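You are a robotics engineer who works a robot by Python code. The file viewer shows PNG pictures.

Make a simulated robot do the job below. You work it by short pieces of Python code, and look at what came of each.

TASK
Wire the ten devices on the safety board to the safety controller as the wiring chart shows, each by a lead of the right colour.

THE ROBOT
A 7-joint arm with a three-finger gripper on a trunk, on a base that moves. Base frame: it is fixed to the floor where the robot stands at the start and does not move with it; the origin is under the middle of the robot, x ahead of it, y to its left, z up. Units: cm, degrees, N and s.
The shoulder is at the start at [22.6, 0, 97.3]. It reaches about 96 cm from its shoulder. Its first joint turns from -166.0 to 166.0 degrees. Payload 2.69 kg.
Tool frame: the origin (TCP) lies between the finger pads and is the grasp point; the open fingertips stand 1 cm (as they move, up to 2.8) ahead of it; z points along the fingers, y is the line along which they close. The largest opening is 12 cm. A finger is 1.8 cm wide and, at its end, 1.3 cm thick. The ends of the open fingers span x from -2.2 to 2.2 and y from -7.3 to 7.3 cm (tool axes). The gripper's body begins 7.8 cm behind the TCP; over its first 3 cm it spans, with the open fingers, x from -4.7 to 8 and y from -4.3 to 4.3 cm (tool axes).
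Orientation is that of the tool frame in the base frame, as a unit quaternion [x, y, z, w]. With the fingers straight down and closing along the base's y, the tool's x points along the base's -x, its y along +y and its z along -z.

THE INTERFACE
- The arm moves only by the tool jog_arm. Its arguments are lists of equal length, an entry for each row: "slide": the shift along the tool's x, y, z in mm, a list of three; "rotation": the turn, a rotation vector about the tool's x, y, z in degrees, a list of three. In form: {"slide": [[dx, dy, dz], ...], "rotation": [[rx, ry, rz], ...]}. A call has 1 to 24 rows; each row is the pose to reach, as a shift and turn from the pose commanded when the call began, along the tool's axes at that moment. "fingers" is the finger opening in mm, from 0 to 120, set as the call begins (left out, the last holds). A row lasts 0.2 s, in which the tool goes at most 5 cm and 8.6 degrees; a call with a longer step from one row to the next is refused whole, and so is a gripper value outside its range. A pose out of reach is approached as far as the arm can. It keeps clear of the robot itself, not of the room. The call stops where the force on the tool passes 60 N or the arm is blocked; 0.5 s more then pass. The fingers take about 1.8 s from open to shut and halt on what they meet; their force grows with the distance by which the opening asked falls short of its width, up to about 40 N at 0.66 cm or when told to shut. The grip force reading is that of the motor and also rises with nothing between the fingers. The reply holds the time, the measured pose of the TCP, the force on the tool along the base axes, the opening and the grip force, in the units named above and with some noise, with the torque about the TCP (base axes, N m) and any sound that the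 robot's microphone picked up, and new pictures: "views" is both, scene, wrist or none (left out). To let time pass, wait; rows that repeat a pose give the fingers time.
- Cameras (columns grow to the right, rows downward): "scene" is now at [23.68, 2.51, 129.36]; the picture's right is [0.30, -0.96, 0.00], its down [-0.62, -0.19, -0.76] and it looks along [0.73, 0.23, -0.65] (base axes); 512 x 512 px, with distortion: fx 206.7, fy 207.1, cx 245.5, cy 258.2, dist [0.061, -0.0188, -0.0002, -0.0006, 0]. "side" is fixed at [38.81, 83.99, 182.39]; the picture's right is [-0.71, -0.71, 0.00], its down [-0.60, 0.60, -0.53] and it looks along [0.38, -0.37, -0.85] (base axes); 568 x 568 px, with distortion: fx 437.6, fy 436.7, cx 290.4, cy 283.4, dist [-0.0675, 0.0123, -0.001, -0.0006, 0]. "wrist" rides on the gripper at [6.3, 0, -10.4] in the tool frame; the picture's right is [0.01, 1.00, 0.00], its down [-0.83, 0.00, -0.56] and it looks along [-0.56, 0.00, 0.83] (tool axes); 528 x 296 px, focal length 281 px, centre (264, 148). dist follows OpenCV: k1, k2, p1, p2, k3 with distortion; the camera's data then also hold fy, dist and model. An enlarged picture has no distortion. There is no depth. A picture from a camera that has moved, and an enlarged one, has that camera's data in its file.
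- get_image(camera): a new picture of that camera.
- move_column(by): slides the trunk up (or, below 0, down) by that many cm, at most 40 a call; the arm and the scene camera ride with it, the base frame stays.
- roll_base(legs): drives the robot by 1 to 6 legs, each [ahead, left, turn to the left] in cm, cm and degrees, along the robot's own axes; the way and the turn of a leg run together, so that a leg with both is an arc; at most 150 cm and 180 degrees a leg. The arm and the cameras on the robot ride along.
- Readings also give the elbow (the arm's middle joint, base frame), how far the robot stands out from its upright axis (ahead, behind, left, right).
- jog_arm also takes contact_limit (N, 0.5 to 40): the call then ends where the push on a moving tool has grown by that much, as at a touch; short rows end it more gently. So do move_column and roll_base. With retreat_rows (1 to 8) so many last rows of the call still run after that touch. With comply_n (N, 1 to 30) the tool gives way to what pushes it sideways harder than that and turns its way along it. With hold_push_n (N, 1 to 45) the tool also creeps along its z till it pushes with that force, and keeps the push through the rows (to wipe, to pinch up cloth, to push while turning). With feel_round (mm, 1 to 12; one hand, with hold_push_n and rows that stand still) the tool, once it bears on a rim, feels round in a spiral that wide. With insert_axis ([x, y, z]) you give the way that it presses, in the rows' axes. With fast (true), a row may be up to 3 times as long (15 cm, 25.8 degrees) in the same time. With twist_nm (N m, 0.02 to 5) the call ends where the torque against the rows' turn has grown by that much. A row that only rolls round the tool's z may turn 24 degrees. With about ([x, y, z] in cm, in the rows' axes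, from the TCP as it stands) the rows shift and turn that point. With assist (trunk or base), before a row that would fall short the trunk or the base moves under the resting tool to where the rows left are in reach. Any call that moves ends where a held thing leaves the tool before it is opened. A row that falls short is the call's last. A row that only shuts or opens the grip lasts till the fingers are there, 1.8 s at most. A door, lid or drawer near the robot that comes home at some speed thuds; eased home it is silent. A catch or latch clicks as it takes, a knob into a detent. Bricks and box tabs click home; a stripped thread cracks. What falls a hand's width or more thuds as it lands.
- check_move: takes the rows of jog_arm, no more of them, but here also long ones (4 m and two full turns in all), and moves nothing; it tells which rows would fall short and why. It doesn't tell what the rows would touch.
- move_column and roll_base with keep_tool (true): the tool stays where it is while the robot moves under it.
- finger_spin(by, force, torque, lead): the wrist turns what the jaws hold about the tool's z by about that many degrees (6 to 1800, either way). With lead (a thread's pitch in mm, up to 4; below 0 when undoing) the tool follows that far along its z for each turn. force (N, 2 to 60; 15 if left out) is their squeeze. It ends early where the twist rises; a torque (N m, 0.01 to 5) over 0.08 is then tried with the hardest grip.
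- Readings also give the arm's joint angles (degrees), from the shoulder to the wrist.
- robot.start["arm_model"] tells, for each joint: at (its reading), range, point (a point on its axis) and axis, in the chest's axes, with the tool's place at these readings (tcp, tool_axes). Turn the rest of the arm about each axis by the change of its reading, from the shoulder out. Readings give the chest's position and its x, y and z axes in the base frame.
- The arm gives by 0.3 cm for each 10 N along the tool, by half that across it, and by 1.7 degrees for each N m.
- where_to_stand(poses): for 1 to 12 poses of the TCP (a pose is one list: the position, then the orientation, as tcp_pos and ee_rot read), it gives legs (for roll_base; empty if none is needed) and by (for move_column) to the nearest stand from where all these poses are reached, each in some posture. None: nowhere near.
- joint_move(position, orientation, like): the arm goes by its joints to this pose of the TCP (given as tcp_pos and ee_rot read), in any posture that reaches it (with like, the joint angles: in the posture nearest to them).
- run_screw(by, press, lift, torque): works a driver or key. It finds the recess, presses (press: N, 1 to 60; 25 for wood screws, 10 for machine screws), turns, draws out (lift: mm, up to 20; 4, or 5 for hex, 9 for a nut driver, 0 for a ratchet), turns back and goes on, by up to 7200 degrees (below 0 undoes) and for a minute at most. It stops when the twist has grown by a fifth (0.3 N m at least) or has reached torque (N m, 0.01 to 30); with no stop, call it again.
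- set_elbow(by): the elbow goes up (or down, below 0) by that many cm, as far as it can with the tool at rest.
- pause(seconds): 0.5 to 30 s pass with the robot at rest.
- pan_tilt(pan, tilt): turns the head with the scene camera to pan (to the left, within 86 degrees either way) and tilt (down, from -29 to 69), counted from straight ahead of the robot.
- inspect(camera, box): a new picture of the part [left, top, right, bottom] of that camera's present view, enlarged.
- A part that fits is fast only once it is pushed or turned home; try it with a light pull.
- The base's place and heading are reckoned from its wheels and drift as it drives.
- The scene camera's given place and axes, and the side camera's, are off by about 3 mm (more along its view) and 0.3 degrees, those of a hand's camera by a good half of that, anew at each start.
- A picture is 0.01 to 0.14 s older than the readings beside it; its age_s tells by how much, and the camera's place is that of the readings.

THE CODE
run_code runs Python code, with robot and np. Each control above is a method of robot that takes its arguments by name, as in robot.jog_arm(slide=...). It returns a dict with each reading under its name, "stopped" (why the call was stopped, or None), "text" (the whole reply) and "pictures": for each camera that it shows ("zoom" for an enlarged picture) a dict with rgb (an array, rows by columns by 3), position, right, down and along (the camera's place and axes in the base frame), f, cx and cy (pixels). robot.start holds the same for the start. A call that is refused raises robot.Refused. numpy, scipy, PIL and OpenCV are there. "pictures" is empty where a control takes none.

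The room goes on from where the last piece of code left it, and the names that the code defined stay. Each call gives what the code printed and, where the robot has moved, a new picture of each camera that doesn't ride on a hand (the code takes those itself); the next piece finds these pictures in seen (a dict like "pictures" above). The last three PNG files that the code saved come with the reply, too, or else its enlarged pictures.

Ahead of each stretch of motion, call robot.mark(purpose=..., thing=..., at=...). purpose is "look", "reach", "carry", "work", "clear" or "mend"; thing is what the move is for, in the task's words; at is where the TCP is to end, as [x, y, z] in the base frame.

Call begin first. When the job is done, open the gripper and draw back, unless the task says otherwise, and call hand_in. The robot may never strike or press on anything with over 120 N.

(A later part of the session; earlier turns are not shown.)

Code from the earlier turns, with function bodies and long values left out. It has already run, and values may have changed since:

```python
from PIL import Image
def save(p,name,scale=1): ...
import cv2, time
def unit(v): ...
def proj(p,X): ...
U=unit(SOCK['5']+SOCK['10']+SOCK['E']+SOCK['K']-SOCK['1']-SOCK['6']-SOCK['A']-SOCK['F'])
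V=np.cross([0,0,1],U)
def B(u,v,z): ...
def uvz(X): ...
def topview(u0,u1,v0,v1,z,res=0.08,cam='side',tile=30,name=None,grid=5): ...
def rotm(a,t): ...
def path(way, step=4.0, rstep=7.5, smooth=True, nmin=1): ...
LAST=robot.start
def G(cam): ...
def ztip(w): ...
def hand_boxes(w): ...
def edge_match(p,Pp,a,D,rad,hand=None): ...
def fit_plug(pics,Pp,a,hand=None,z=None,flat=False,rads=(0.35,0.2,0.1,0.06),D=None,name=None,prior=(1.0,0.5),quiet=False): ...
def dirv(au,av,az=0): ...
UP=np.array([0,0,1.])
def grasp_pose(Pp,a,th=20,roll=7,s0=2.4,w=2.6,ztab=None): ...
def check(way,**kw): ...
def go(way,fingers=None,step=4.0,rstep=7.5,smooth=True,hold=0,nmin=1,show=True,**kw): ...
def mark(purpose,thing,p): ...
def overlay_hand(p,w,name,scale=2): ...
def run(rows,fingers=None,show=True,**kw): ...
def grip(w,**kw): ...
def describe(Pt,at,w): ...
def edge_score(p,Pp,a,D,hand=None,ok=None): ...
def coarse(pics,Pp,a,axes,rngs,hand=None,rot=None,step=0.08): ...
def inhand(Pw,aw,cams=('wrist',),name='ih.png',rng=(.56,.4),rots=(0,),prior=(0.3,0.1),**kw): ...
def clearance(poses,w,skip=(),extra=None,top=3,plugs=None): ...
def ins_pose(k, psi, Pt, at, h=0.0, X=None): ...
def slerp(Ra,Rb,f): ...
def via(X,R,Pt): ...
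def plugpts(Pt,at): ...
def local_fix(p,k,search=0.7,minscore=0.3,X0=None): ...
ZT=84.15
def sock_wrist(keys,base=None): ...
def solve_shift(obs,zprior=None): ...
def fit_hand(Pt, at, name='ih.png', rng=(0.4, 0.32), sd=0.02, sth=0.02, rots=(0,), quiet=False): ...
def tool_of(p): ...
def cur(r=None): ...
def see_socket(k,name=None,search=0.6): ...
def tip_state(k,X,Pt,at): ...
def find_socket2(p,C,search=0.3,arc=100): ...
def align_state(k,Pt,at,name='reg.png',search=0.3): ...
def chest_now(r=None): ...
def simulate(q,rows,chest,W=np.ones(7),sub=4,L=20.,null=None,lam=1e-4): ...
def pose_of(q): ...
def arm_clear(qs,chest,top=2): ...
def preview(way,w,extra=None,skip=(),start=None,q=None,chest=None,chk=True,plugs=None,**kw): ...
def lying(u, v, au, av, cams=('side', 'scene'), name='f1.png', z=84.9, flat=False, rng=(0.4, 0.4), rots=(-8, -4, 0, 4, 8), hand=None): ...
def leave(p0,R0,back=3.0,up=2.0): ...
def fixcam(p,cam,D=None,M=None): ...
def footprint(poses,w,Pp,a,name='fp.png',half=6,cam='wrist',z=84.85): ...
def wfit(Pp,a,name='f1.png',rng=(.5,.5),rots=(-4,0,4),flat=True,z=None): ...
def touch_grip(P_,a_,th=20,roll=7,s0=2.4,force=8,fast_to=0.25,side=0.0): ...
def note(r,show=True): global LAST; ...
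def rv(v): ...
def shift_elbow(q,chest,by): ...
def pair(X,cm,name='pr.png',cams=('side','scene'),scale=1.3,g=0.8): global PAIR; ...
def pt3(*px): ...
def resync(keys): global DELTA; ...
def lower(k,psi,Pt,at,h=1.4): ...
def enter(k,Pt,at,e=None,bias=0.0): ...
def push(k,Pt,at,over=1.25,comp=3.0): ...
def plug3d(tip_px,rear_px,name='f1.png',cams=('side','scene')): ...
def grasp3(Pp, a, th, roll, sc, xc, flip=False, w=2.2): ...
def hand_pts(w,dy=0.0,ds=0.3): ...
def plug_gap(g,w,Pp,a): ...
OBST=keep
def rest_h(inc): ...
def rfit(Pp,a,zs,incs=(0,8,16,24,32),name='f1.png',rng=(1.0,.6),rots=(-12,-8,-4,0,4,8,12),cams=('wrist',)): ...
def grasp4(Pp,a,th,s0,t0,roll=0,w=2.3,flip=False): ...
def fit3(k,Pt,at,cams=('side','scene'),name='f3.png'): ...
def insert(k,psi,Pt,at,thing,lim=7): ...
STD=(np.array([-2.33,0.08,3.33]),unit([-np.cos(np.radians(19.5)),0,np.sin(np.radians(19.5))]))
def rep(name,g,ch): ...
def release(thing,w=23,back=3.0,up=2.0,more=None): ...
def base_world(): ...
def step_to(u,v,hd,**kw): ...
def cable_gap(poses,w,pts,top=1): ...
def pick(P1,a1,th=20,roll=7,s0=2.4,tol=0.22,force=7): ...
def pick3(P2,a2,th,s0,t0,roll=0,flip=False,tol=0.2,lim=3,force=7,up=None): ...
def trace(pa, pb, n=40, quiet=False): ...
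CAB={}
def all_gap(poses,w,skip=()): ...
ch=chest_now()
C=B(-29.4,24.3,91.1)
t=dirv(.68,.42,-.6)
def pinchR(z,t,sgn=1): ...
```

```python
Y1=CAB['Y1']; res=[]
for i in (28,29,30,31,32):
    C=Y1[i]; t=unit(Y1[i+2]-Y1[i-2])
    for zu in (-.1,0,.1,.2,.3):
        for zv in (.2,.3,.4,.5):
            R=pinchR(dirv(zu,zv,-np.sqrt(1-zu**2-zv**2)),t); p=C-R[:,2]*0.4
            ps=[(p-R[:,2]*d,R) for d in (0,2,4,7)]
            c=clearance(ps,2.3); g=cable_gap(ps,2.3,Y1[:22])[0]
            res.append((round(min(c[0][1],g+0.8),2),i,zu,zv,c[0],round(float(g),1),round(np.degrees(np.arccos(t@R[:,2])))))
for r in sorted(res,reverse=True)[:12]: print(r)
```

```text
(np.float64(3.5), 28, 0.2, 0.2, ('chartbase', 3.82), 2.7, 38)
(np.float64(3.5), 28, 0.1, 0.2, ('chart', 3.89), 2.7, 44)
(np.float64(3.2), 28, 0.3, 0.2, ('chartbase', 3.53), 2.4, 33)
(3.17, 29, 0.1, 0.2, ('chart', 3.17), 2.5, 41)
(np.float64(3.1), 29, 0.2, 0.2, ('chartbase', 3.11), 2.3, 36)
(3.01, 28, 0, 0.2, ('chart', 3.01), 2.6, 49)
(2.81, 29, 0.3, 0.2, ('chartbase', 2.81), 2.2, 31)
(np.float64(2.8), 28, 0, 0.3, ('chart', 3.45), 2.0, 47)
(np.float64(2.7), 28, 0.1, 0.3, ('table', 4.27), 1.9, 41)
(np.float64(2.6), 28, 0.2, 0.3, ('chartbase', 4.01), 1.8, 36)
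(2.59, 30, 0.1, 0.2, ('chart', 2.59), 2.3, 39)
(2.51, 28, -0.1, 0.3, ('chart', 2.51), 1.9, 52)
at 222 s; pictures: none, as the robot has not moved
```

```python
i=29; C=Y1[i]; t=unit(Y1[i+2]-Y1[i-2]); Rp=pinchR(dirv(.05,.22,-.97),t); pp=C-Rp[:,2]*0.4
print(uvz(C),t@np.c_[U,V,UP],(Rp.T@np.c_[U,V,UP]).round(2))
p0,R0=cur(); lv=leave(p0,R0,3.5,2.5)
hov=pp-Rp[:,2]*4.5
way=lv+[(B(-9,-10,102),slerp(R0,Rp,.15)),(B(-20,-7,108),slerp(R0,Rp,.45)),(B(-30,6,107.5),slerp(R0,Rp,.8)),(B(-30.2,19,102),Rp),(hov,Rp)]
preview(way,2.3,skip=('plug6',))
rows=path([(p0,R0)]+way); print(len(rows),all_gap(rows[2:],2.3), all_gap(rows[2:],2.3,skip=('Y1',)))
```

```text
[-29.19  24.42  90.89] [ 0.66  0.43 -0.62] [[-0.91 -0.39 -0.14]
 [-0.41  0.89  0.18]
 [ 0.05  0.22 -0.97]]
 hand [('fH', 1.98), ('ctrl', 2.04), ('plugG', 3.25)] arm [('chart', 6.5), ('fJ', 7.9)] 
 q end [ -1. 103. -90.  29. -90.  90. -99.] elbow [-24. -19. 111.] lowest [  2. -53.  85.] q1max 80.0 q4max 108.0 q6 71.0 96.0 maxstep 24.0 miss 2.13
18 would fall short: row 18 (row 18: the arm is stretched; short by 3.6 cm and 0.0 degrees; no clear posture reaches the last pose from here; it does with the base 10.0 cm ahead and 0.0 to the left; it does with the tool turned by [18.0, -24.0, 4.0] degrees about the base axes; with assist the robot looks for a place from which the rows are in reach)
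18 [(0.9, 'Y1', [2.3, 0.1, 2.8]), (5.3, 'G1', [-5.7, -4.2, 5.1])] [(5.3, 'G1', [-5.7, -4.2, 5.1]), (6.3, 'B6', [-6.7, 7.0, 4.4])]
at 222 s; pictures: scene, side
```

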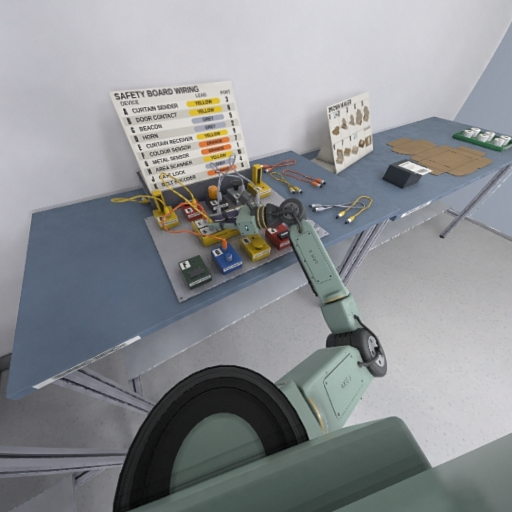

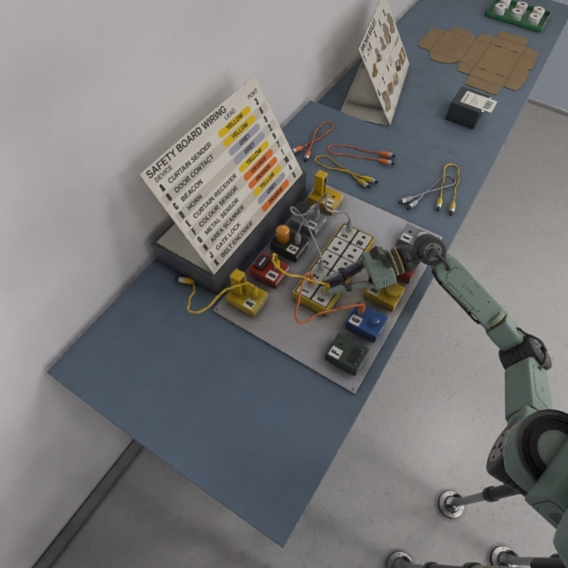

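```python
sh=ch[0]+ch[1]@[10,0,0]; print(uvz(sh))
def wd(p,R): return np.linalg.norm(p-R[:,2]*23.55-sh)
res=[]
for i in (26,27,28,29,30,31,32):
    C=Y1[i]; t=unit(Y1[i+2]-Y1[i-2])
    for zu in (-.2,-.1,0,.1,.2,.3,.4):
        for zv in (.3,.35,.4,.45,.5):
            R=pinchR(dirv(zu,zv,-np.sqrt(1-zu**2-zv**2)),t); p=C-R[:,2]*0.3
            if wd(p,R)>71: continue
            ps=[(p-R[:,2]*d,R) for d in (0,2,4,7)]
            c=clearance(ps,2.3); g=cable_gap(ps,2.3,Y1[:21])[0]
            res.append((round(float(min(c[0][1],g+0.8)),2),i,zu,zv,c[0],round(float(g),1),round(np.degrees(np.arccos(t@R[:,2]))),round(float(wd(p,R)),1)))
for r in sorted(res,reverse=True)[:14]: print(r)
```

```text
[-29.29 -53.44 102.24]
(2.4, 28, 0, 0.35, ('chart', 3.57), 1.6, 46, 70.1)
(2.4, 28, -0.1, 0.35, ('chart', 2.64), 1.6, 51, 70.1)
(2.3, 28, 0.1, 0.35, ('table', 4.07), 1.5, 40, 70.1)
(2.3, 26, 0, 0.3, ('chart', 4.9), 1.5, 49, 70.8)
(2.3, 26, -0.1, 0.3, ('chart', 4.05), 1.5, 55, 70.7)
(2.3, 26, -0.2, 0.3, ('chart', 2.74), 1.5, 60, 70.7)
(2.2, 27, 0, 0.35, ('chart', 4.33), 1.4, 47, 69.8)
(2.2, 27, -0.1, 0.35, ('chart', 3.42), 1.4, 53, 69.8)
(2.2, 27, -0.2, 0.35, ('chart', 2.28), 1.4, 58, 69.8)
(2.2, 26, 0.2, 0.3, ('chartbase', 5.15), 1.4, 39, 71.0)
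(2.2, 26, 0.1, 0.3, ('table', 5.21), 1.4, 44, 70.9)
(2.1, 28, 0.2, 0.35, ('chartbase', 4.04), 1.3, 35, 70.2)
(2.1, 27, 0.1, 0.35, ('table', 4.59), 1.3, 42, 69.9)
(2.0, 28, 0.3, 0.35, ('chartbase', 3.82), 1.2, 29, 70.3)
at 222 s; pictures: none, as the robot has not moved
```

```python
i=29; C=Y1[i]; t=unit(Y1[i+2]-Y1[i-2]); Rp=pinchR(dirv(.0,.38,-.925),t); pp=C-Rp[:,2]*0.3
print(wd(pp,Rp))
hov=pp-Rp[:,2]*4.0
way=lv+[(B(-9,-10,102),slerp(R0,Rp,.15)),(B(-20,-7,108),slerp(R0,Rp,.45)),(B(-29,5,106),slerp(R0,Rp,.8)),(B(-29.4,18.5,101.5),Rp),(hov,Rp)]
preview(way,2.3,skip=('plug6',))
rows=path([(p0,R0)]+way); print(len(rows),all_gap(rows[2:-1],2.3), all_gap(rows[2:],2.3,skip=('Y1',)))
```

```text
69.62245766317841
 hand [('fH', 2.03), ('ctrl', 2.09), ('plugG', 3.26)] arm [('chart', 7.2), ('fJ', 8.0)] 
 q end [  9. 102. -88.  47. -91.  79. -80.] elbow [-18. -20. 110.] lowest [  2. -53.  85.] q1max 81.0 q4max 111.0 q6 71.0 85.0 maxstep 10.0 miss 0.01
17 every row is in reach
17 [(2.1, 'Y1', [1.3, -4.2, 4.3]), (5.5, 'G1', [-5.9, -4.2, 5.0])] [(5.5, 'G1', [-5.9, -4.2, 5.0]), (5.7, 'B6', [-7.1, 5.7, 3.8])]
at 222 s; pictures: scene, side
```

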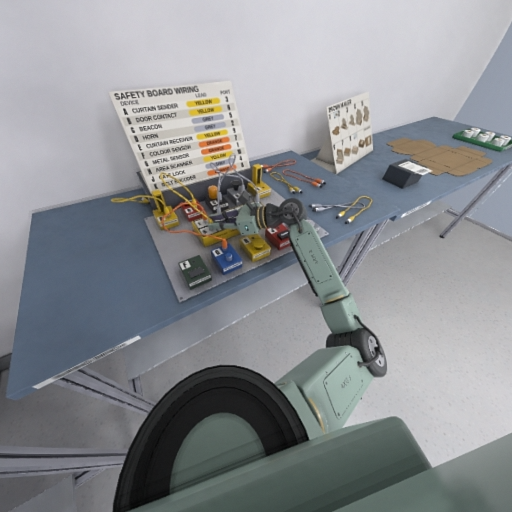

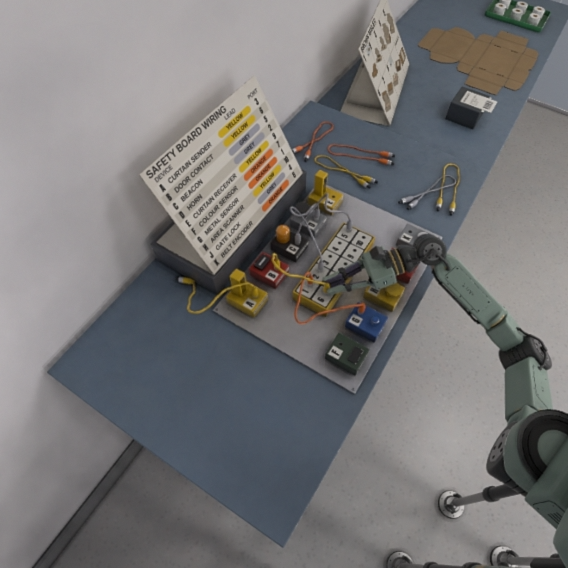

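```python
lv=release('yellow lead B to port 6',23,3.5,2.5)
mark('reach','yellow lead of device A, whose free plug lies against the chart stand',pp)
r=go(way)
print(LAST['joint angles'])
save(G('wrist'),'w.png',2)
pair(B(-27,24,90),11)
```

```text
t 226.6 stop  | tcp [-29.02  23.15  95.77] Fuv [-0.09 -0.39 -0.6 ] grip 2.28 0.1  
   q [  8. 103. -88.  45. -91.  79. -80.] elb [-18. -20. 110.] []
   err [-0.4   0.48 -0.59] 0.89
[8.4, 102.7, -87.7, 45.4, -91.3, 79.4, -80.5]
at 227 s; pictures: scene, side, w.png, pr.png
```

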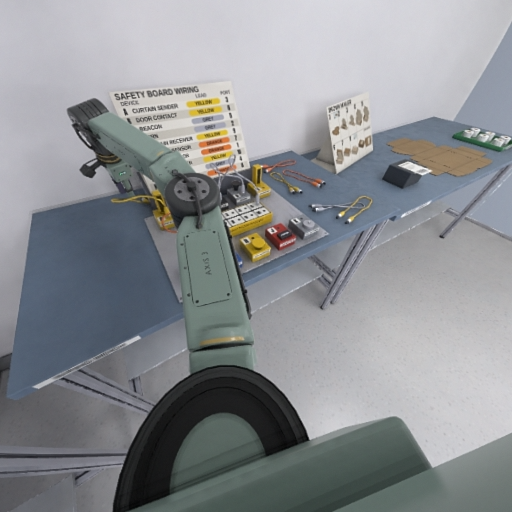

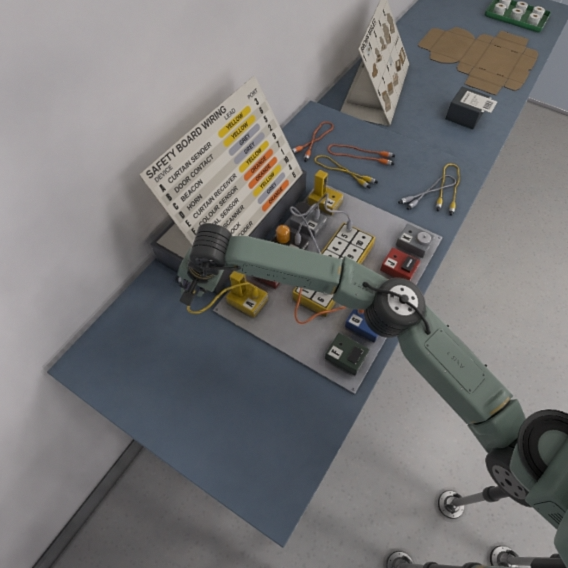

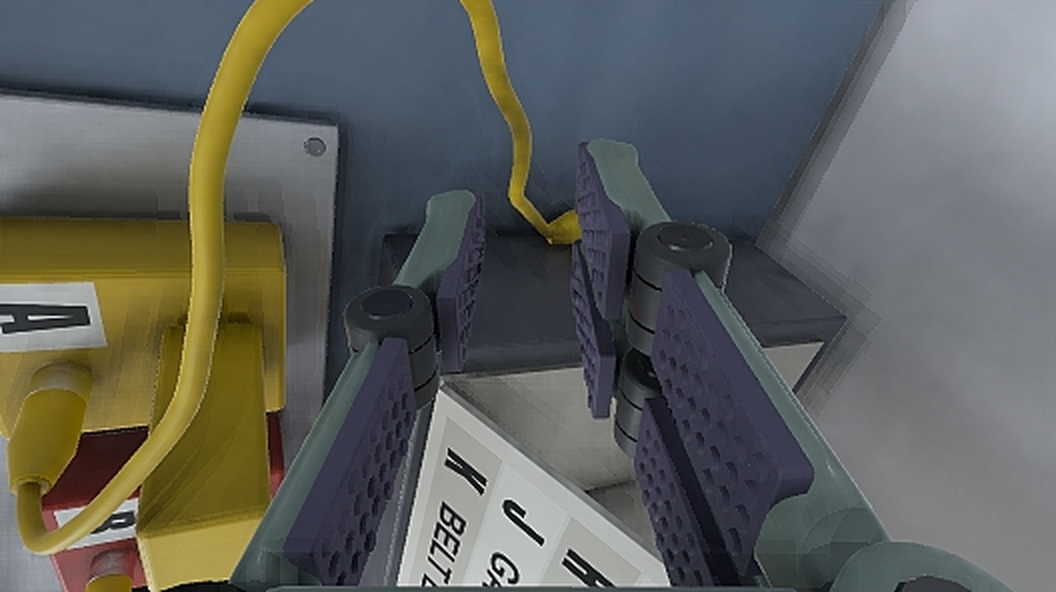

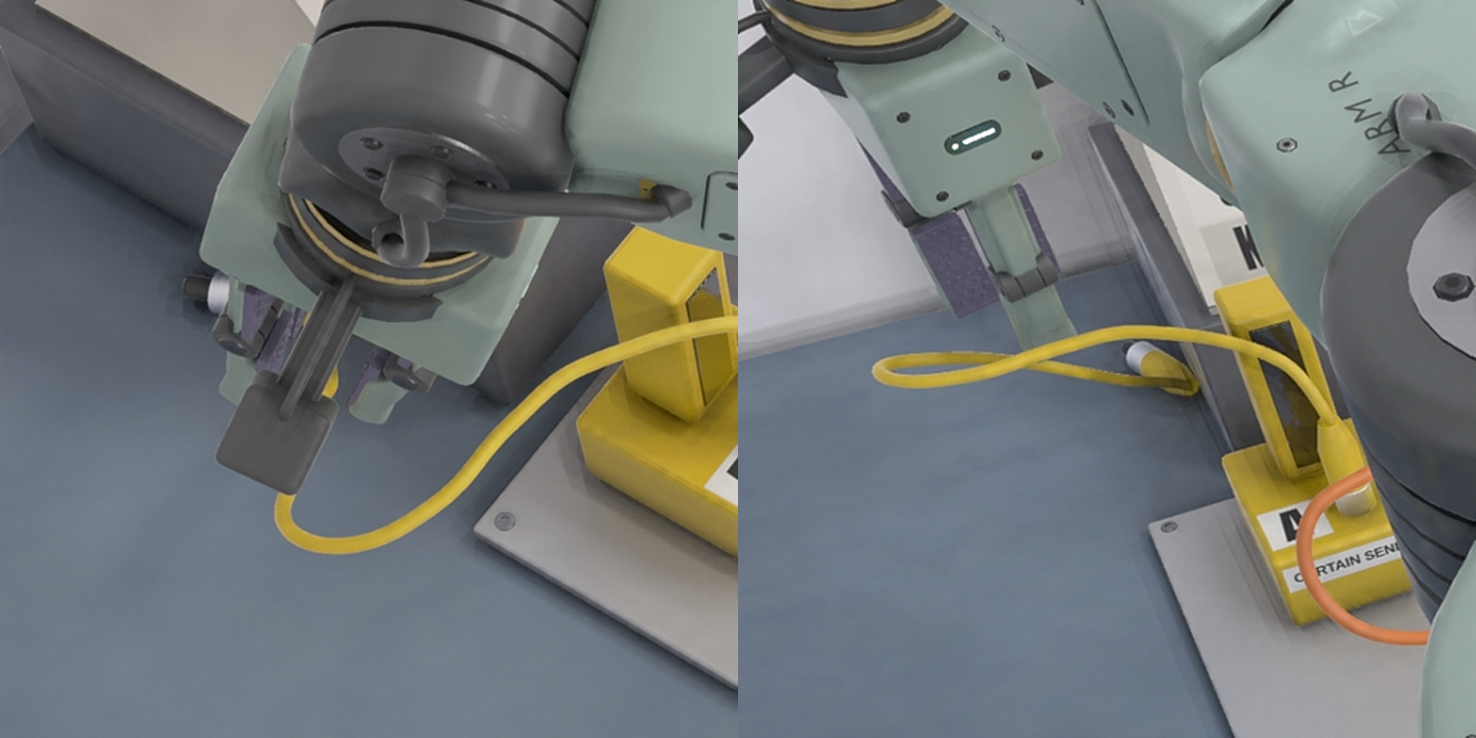

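```python
w=G('wrist'); im=cv2.resize(w['rgb'].astype(np.uint8),None,fx=2,fy=2,interpolation=cv2.INTER_CUBIC)
for j,X in enumerate(Y1):
    uv=proj(w,X); cv2.circle(im,tuple(np.round(np.array(uv)*2).astype(int).tolist()),3,(255,0,0) if j==29 else (0,255,0),-1)
Image.fromarray(im).save('w.png'); hp,hR=cur(); print(uvz(hp),hR.T@(hp-hov),hR.T@(Y1[29]-hp))
```

```text
[-28.9   23.07  95.62] [-0.4   0.48 -0.59] [ 0.41 -0.51  4.89]
at 227 s; pictures: w.png
```

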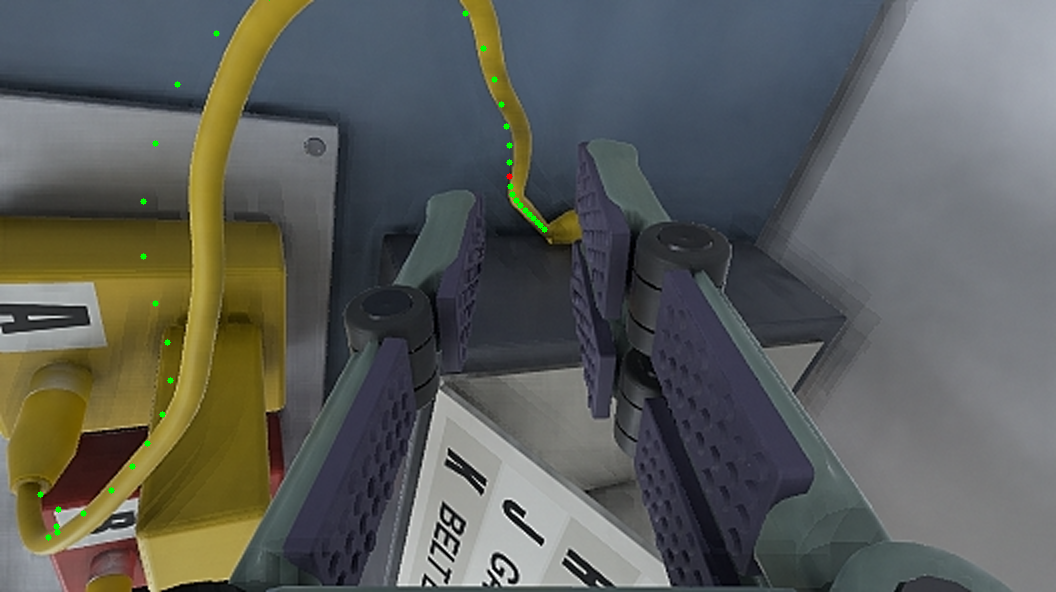

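```python
print(ztip(0.5),ztip(2.3))
pp=Y1[29]-Rp[:,2]*1.2+Rp[:,1]*0.2
mark('reach','yellow lead of device A, whose free plug lies against the chart stand',pp)
r=go([(pp,Rp)],step=1.2,contact_limit=4)
save(G('wrist'),'w0.png',2)
if not r['stopped']:
    grip(2)
save(G('wrist'),'w.png',2)
```

```text
2.514582950226787 2.7021363620476233
t 228.8 stop  | tcp [-29.17  24.09  91.88] Fuv [-0.32  0.38 -0.1 ] grip 2.28 0.1  
   q [  7. 100. -89.  44. -92.  77. -82.] elb [-19. -20. 109.] []
   err [-0.1  -0.2   0.09] 0.52
t 229.8 stop  | tcp [-29.17  24.09  91.88] Fuv [ 0.12  0.07 -0.2 ] grip 0.36 38.9  
   q [  7. 100. -89.  44. -92.  77. -82.] elb [-19. -20. 109.] []
at 230 s; pictures: scene, side, w0.png, w.png
```

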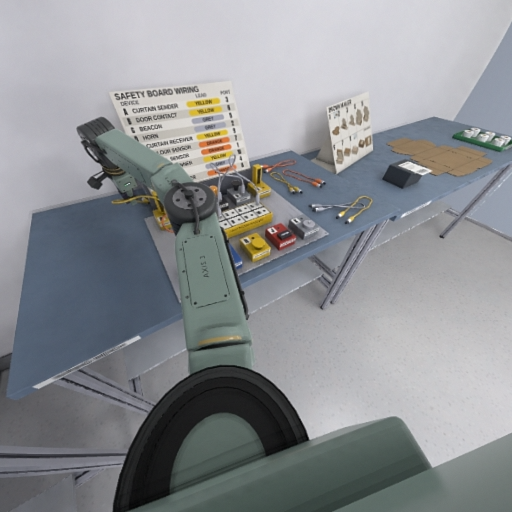

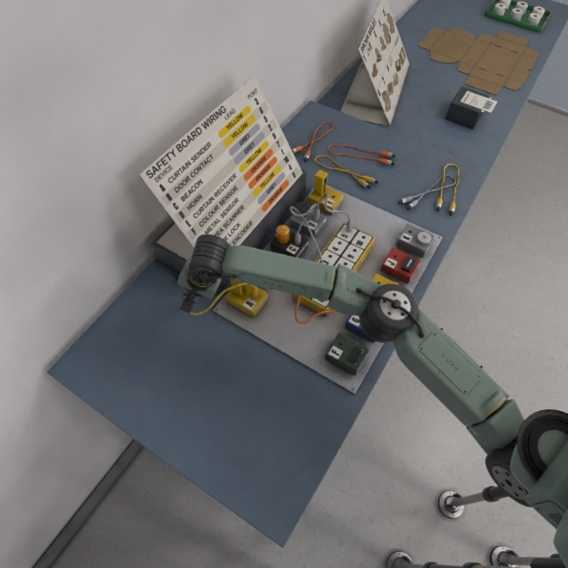

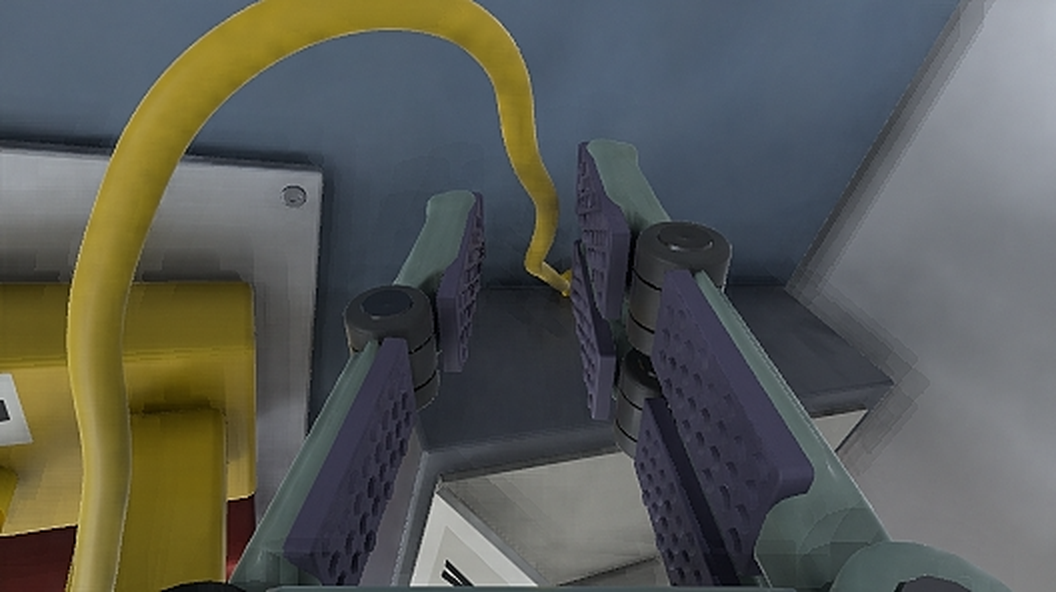

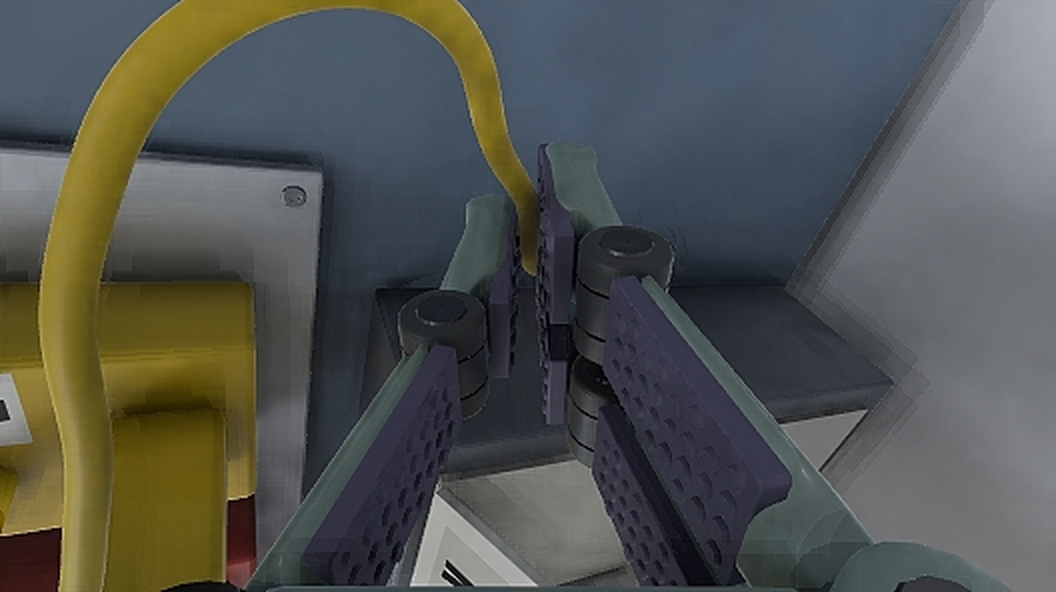

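```python
p0,R0=cur(); R1=rotm(UP,np.radians(8))@R0
way=[(p0-U*4-V*1.2-UP*0.5,R0),(p0-U*8-V*5-UP*1.2,slerp(R0,R1,.6)),(p0-U*11.5-V*6.5-UP*1.5,R1)]
preview(way,0.5)
mark('carry','yellow lead of device A: draw its free plug away from the chart stand',way[-1][0])
r=go(way,step=1.5)
save(G('wrist'),'w.png',2)
pair(B(-34,20,88),12)
```

```text
hand [('table', 3.25), ('board', 5.59), ('chart', 6.3)] arm [('chart', 9.2), ('plugG', 11.7)] 
 q end [ 10. 100. -89.  68. -94.  76. -68.] elbow [-17. -20. 109.] lowest [-19. -19. 109.] q1max 11.0 q4max 68.0 q6 76.0 77.0 maxstep 9.0 miss 0.01
4 every row is in reach
t 232.2 stop  | tcp [-40.57  17.45  90.39] Fuv [-0.46  0.21 -0.5 ] grip 0.36 39.7  
   q [ 10. 100. -90.  68. -94.  76. -68.] elb [-17. -20. 109.] []
   err [-0.01 -0.01  0.02] 0.19
at 232 s; pictures: scene, side, w.png, pr.png
```

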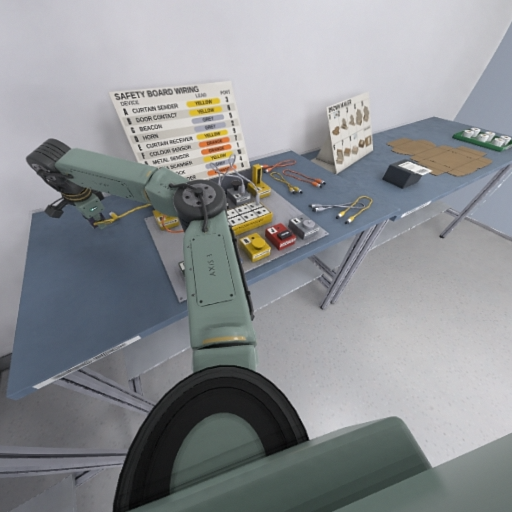

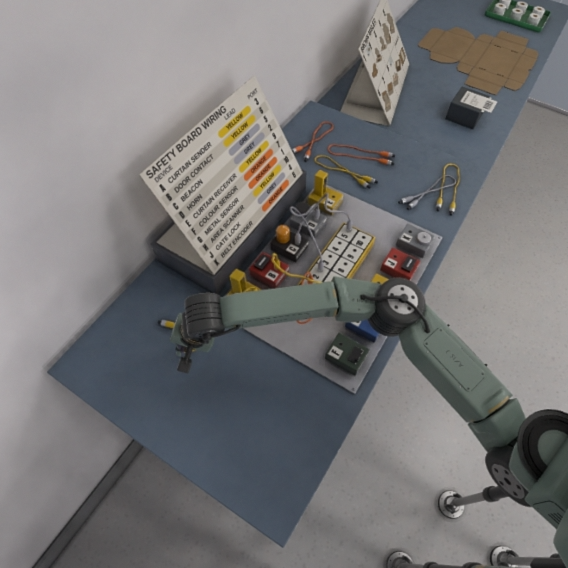

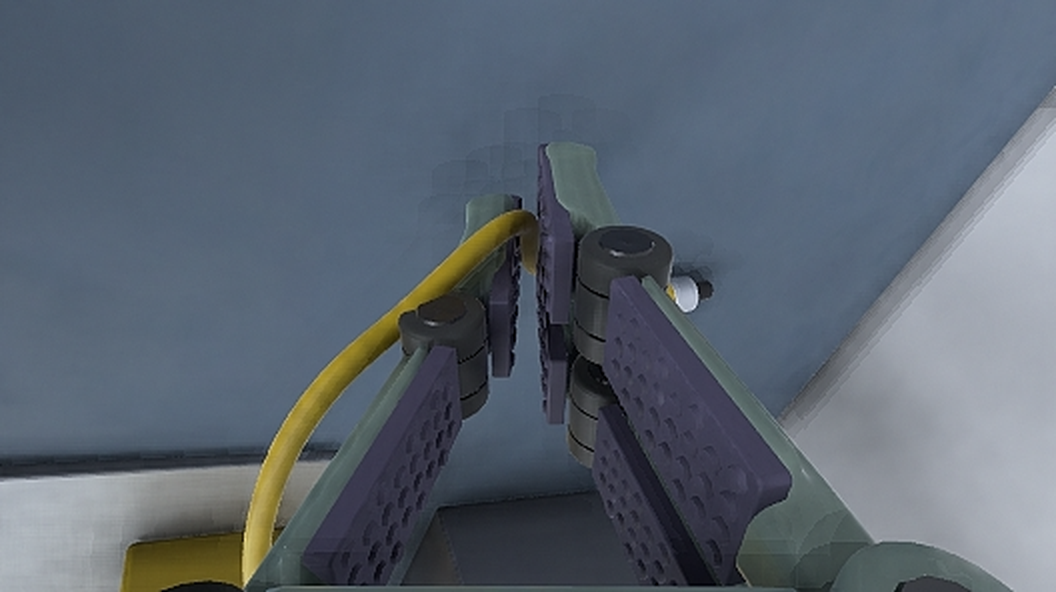

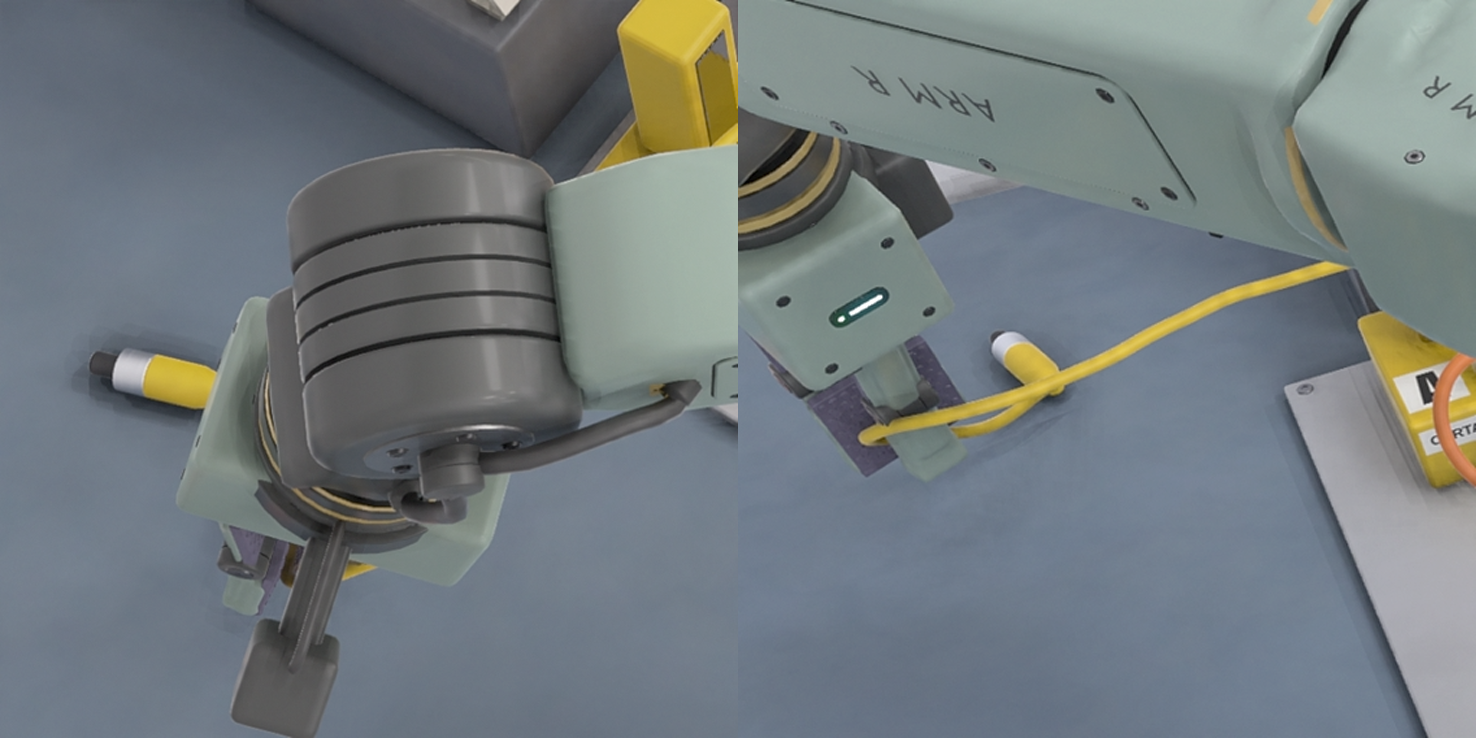

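```python
Xs=pt3((118,368),(1000,343))
P1,a1=lying(*uvz(Xs)[:2],-.35,.93,rots=(-12,-8,-4,0,4,8,12))
print(uvz(P1),a1@np.c_[U,V,UP])
g=grasp_pose(P1,a1,20,7,2.4,2.6,ZT); print(wd(*g),wd(g[0]+UP*3.2,g[1])); rep('pick',g,ch)
```

```text
[-37.89  28.76  85.4 ] [0.03, 0.03]
plug [-37.69  28.95  84.91] dir [-0.31  0.95  0.01] [(88, 0.007), (83, 0.02)]
[-37.69  28.95  84.91] [-0.31  0.95  0.01]
72.88104175552212 73.26044426839151
pick | + []  | - [] []
at 232 s; pictures: f1.png
```

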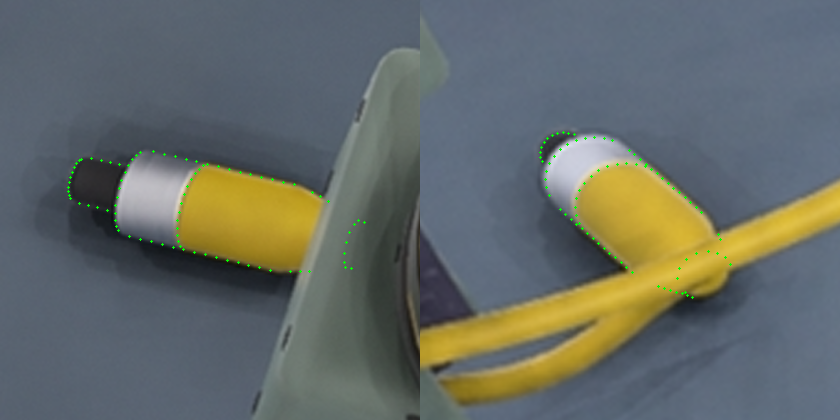

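```python
p0,R0=cur()
way=[(p0+U*2.0-V*8.5,R0)]
mark('carry','yellow lead of device A: draw its free plug away from the chart stand',way[-1][0])
r=go(way,step=1.7)
pair(B(-35,14,88),12)
```

```text
t 234.1 stop  | tcp [-38.59   9.03  90.56] Fuv [1.7  1.55 0.5 ] grip 0.36 40.0  
   q [ 23. 103. -88.  92. -94.  76. -56.] elb [-11. -24. 110.] []
   err [ 0.12  0.01 -0.1 ] 0.16
at 234 s; pictures: scene, side, pr.png
```

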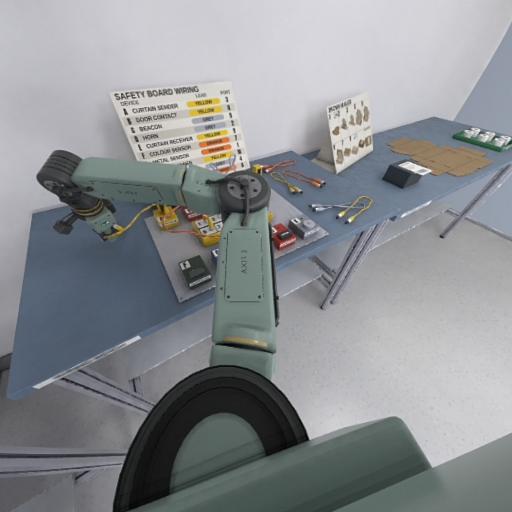

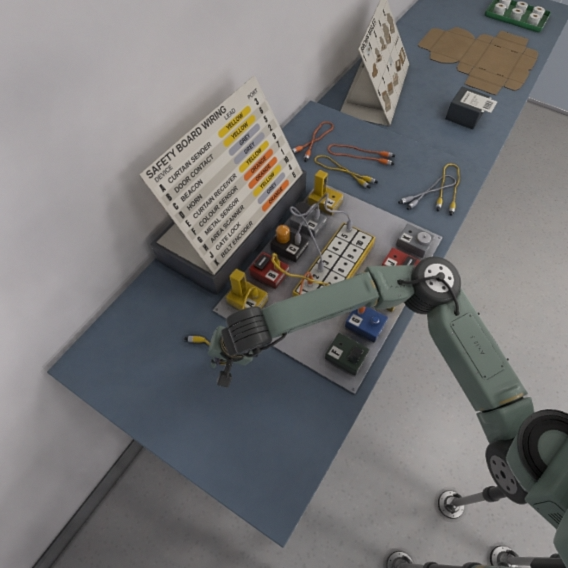

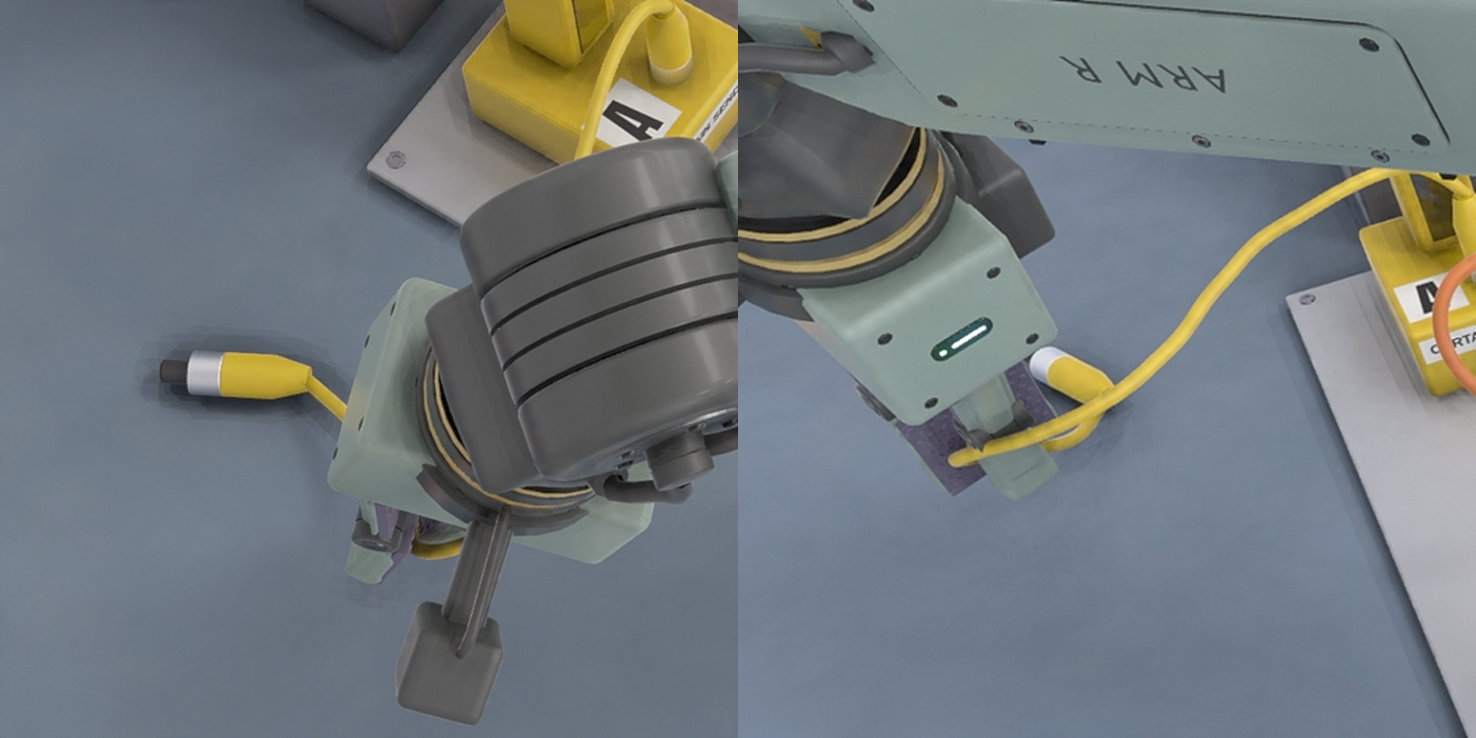

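```python
Xs=pt3((192,372),(1038,358))
P1,a1=lying(*uvz(Xs)[:2],-.45,.89,rots=(-12,-8,-4,0,4,8,12))
p0,R0=cur(); g=grasp_pose(P1,a1,20,7,2.4,2.6,ZT); rep('pick',g,ch)
way=[(p0+U*0.8+V*0.8+UP*2.5,R0),(p0+U*1.2+V*2.5+UP*6.5,slerp(R0,g[1],.12))]
mark('clear','yellow lead of device A',way[-1][0])
grip(26)
r=go(way,step=2.0)
pair(B(-35,16,88),12)
```

```text
[-37.7   20.18  85.49] [0.02, 0.02]
plug [-37.55  20.45  84.91] dir [-0.48  0.88 -0.01] [(98, 0.008), (90, 0.017)]
pick | + [30, 40] [   6  119 -133   61  -30   55  168] | - [30] [130] [ 15 100 -96  61 108 -70   2]
t 234.8 stop  | tcp [-38.64   9.01  90.54] Fuv [ 0.46 -0.21 -0.1 ] grip 2.58 0.0  
   q [ 23. 103. -88.  92. -93.  76. -57.] elb [-10. -24. 110.] []
t 236.4 stop  | tcp [-37.74  11.66  96.83] Fuv [0.53 0.08 0.9 ] grip 2.58 0.1  
   q [ 22. 106. -84.  83. -89.  79. -75.] elb [-11. -24. 113.] []
   err [0.13 0.14 0.35] 0.55
at 237 s; pictures: scene, side, f1.png, pr.png
```

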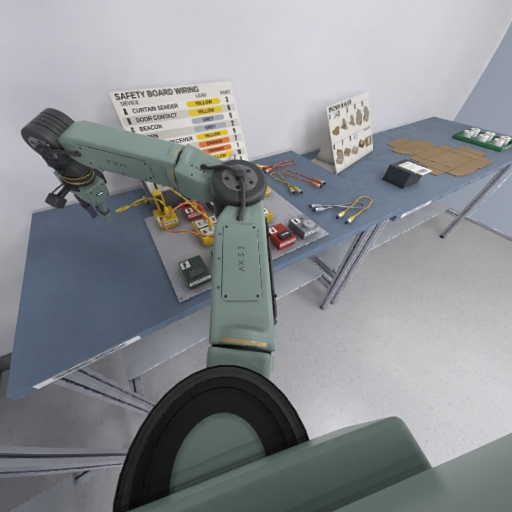

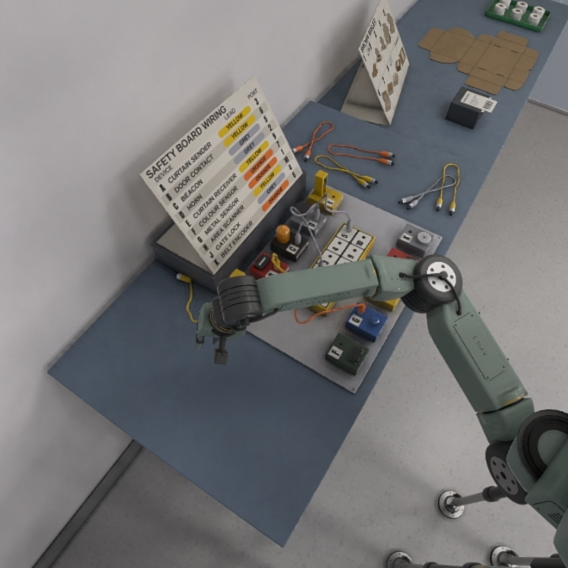

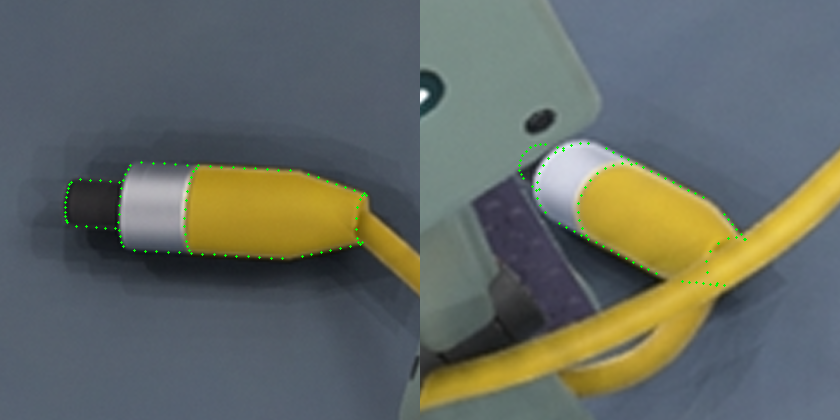

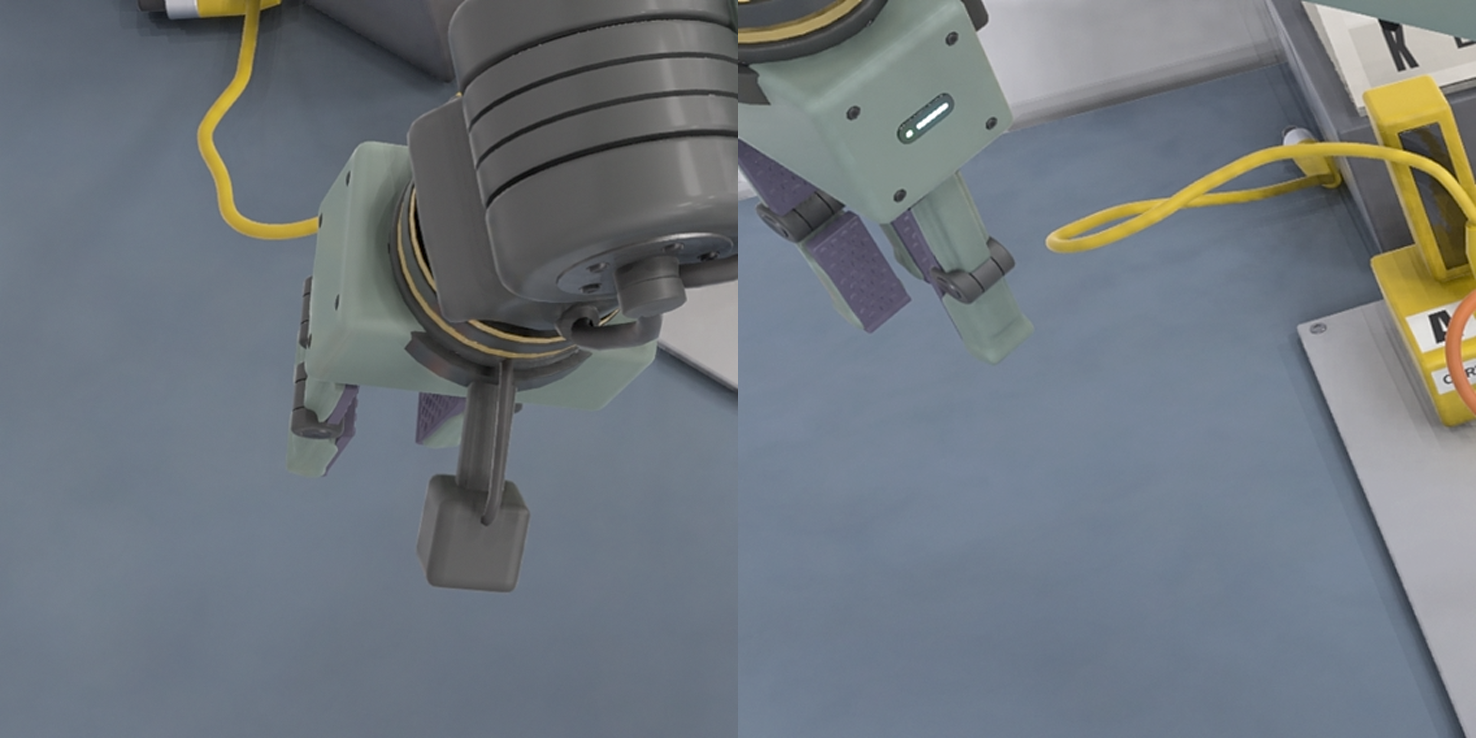

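```python
pair(B(-27,25,88),12)
save(G('wrist'),'w.png',2)
```

```text
at 238 s; pictures: pr.png, w.png
```

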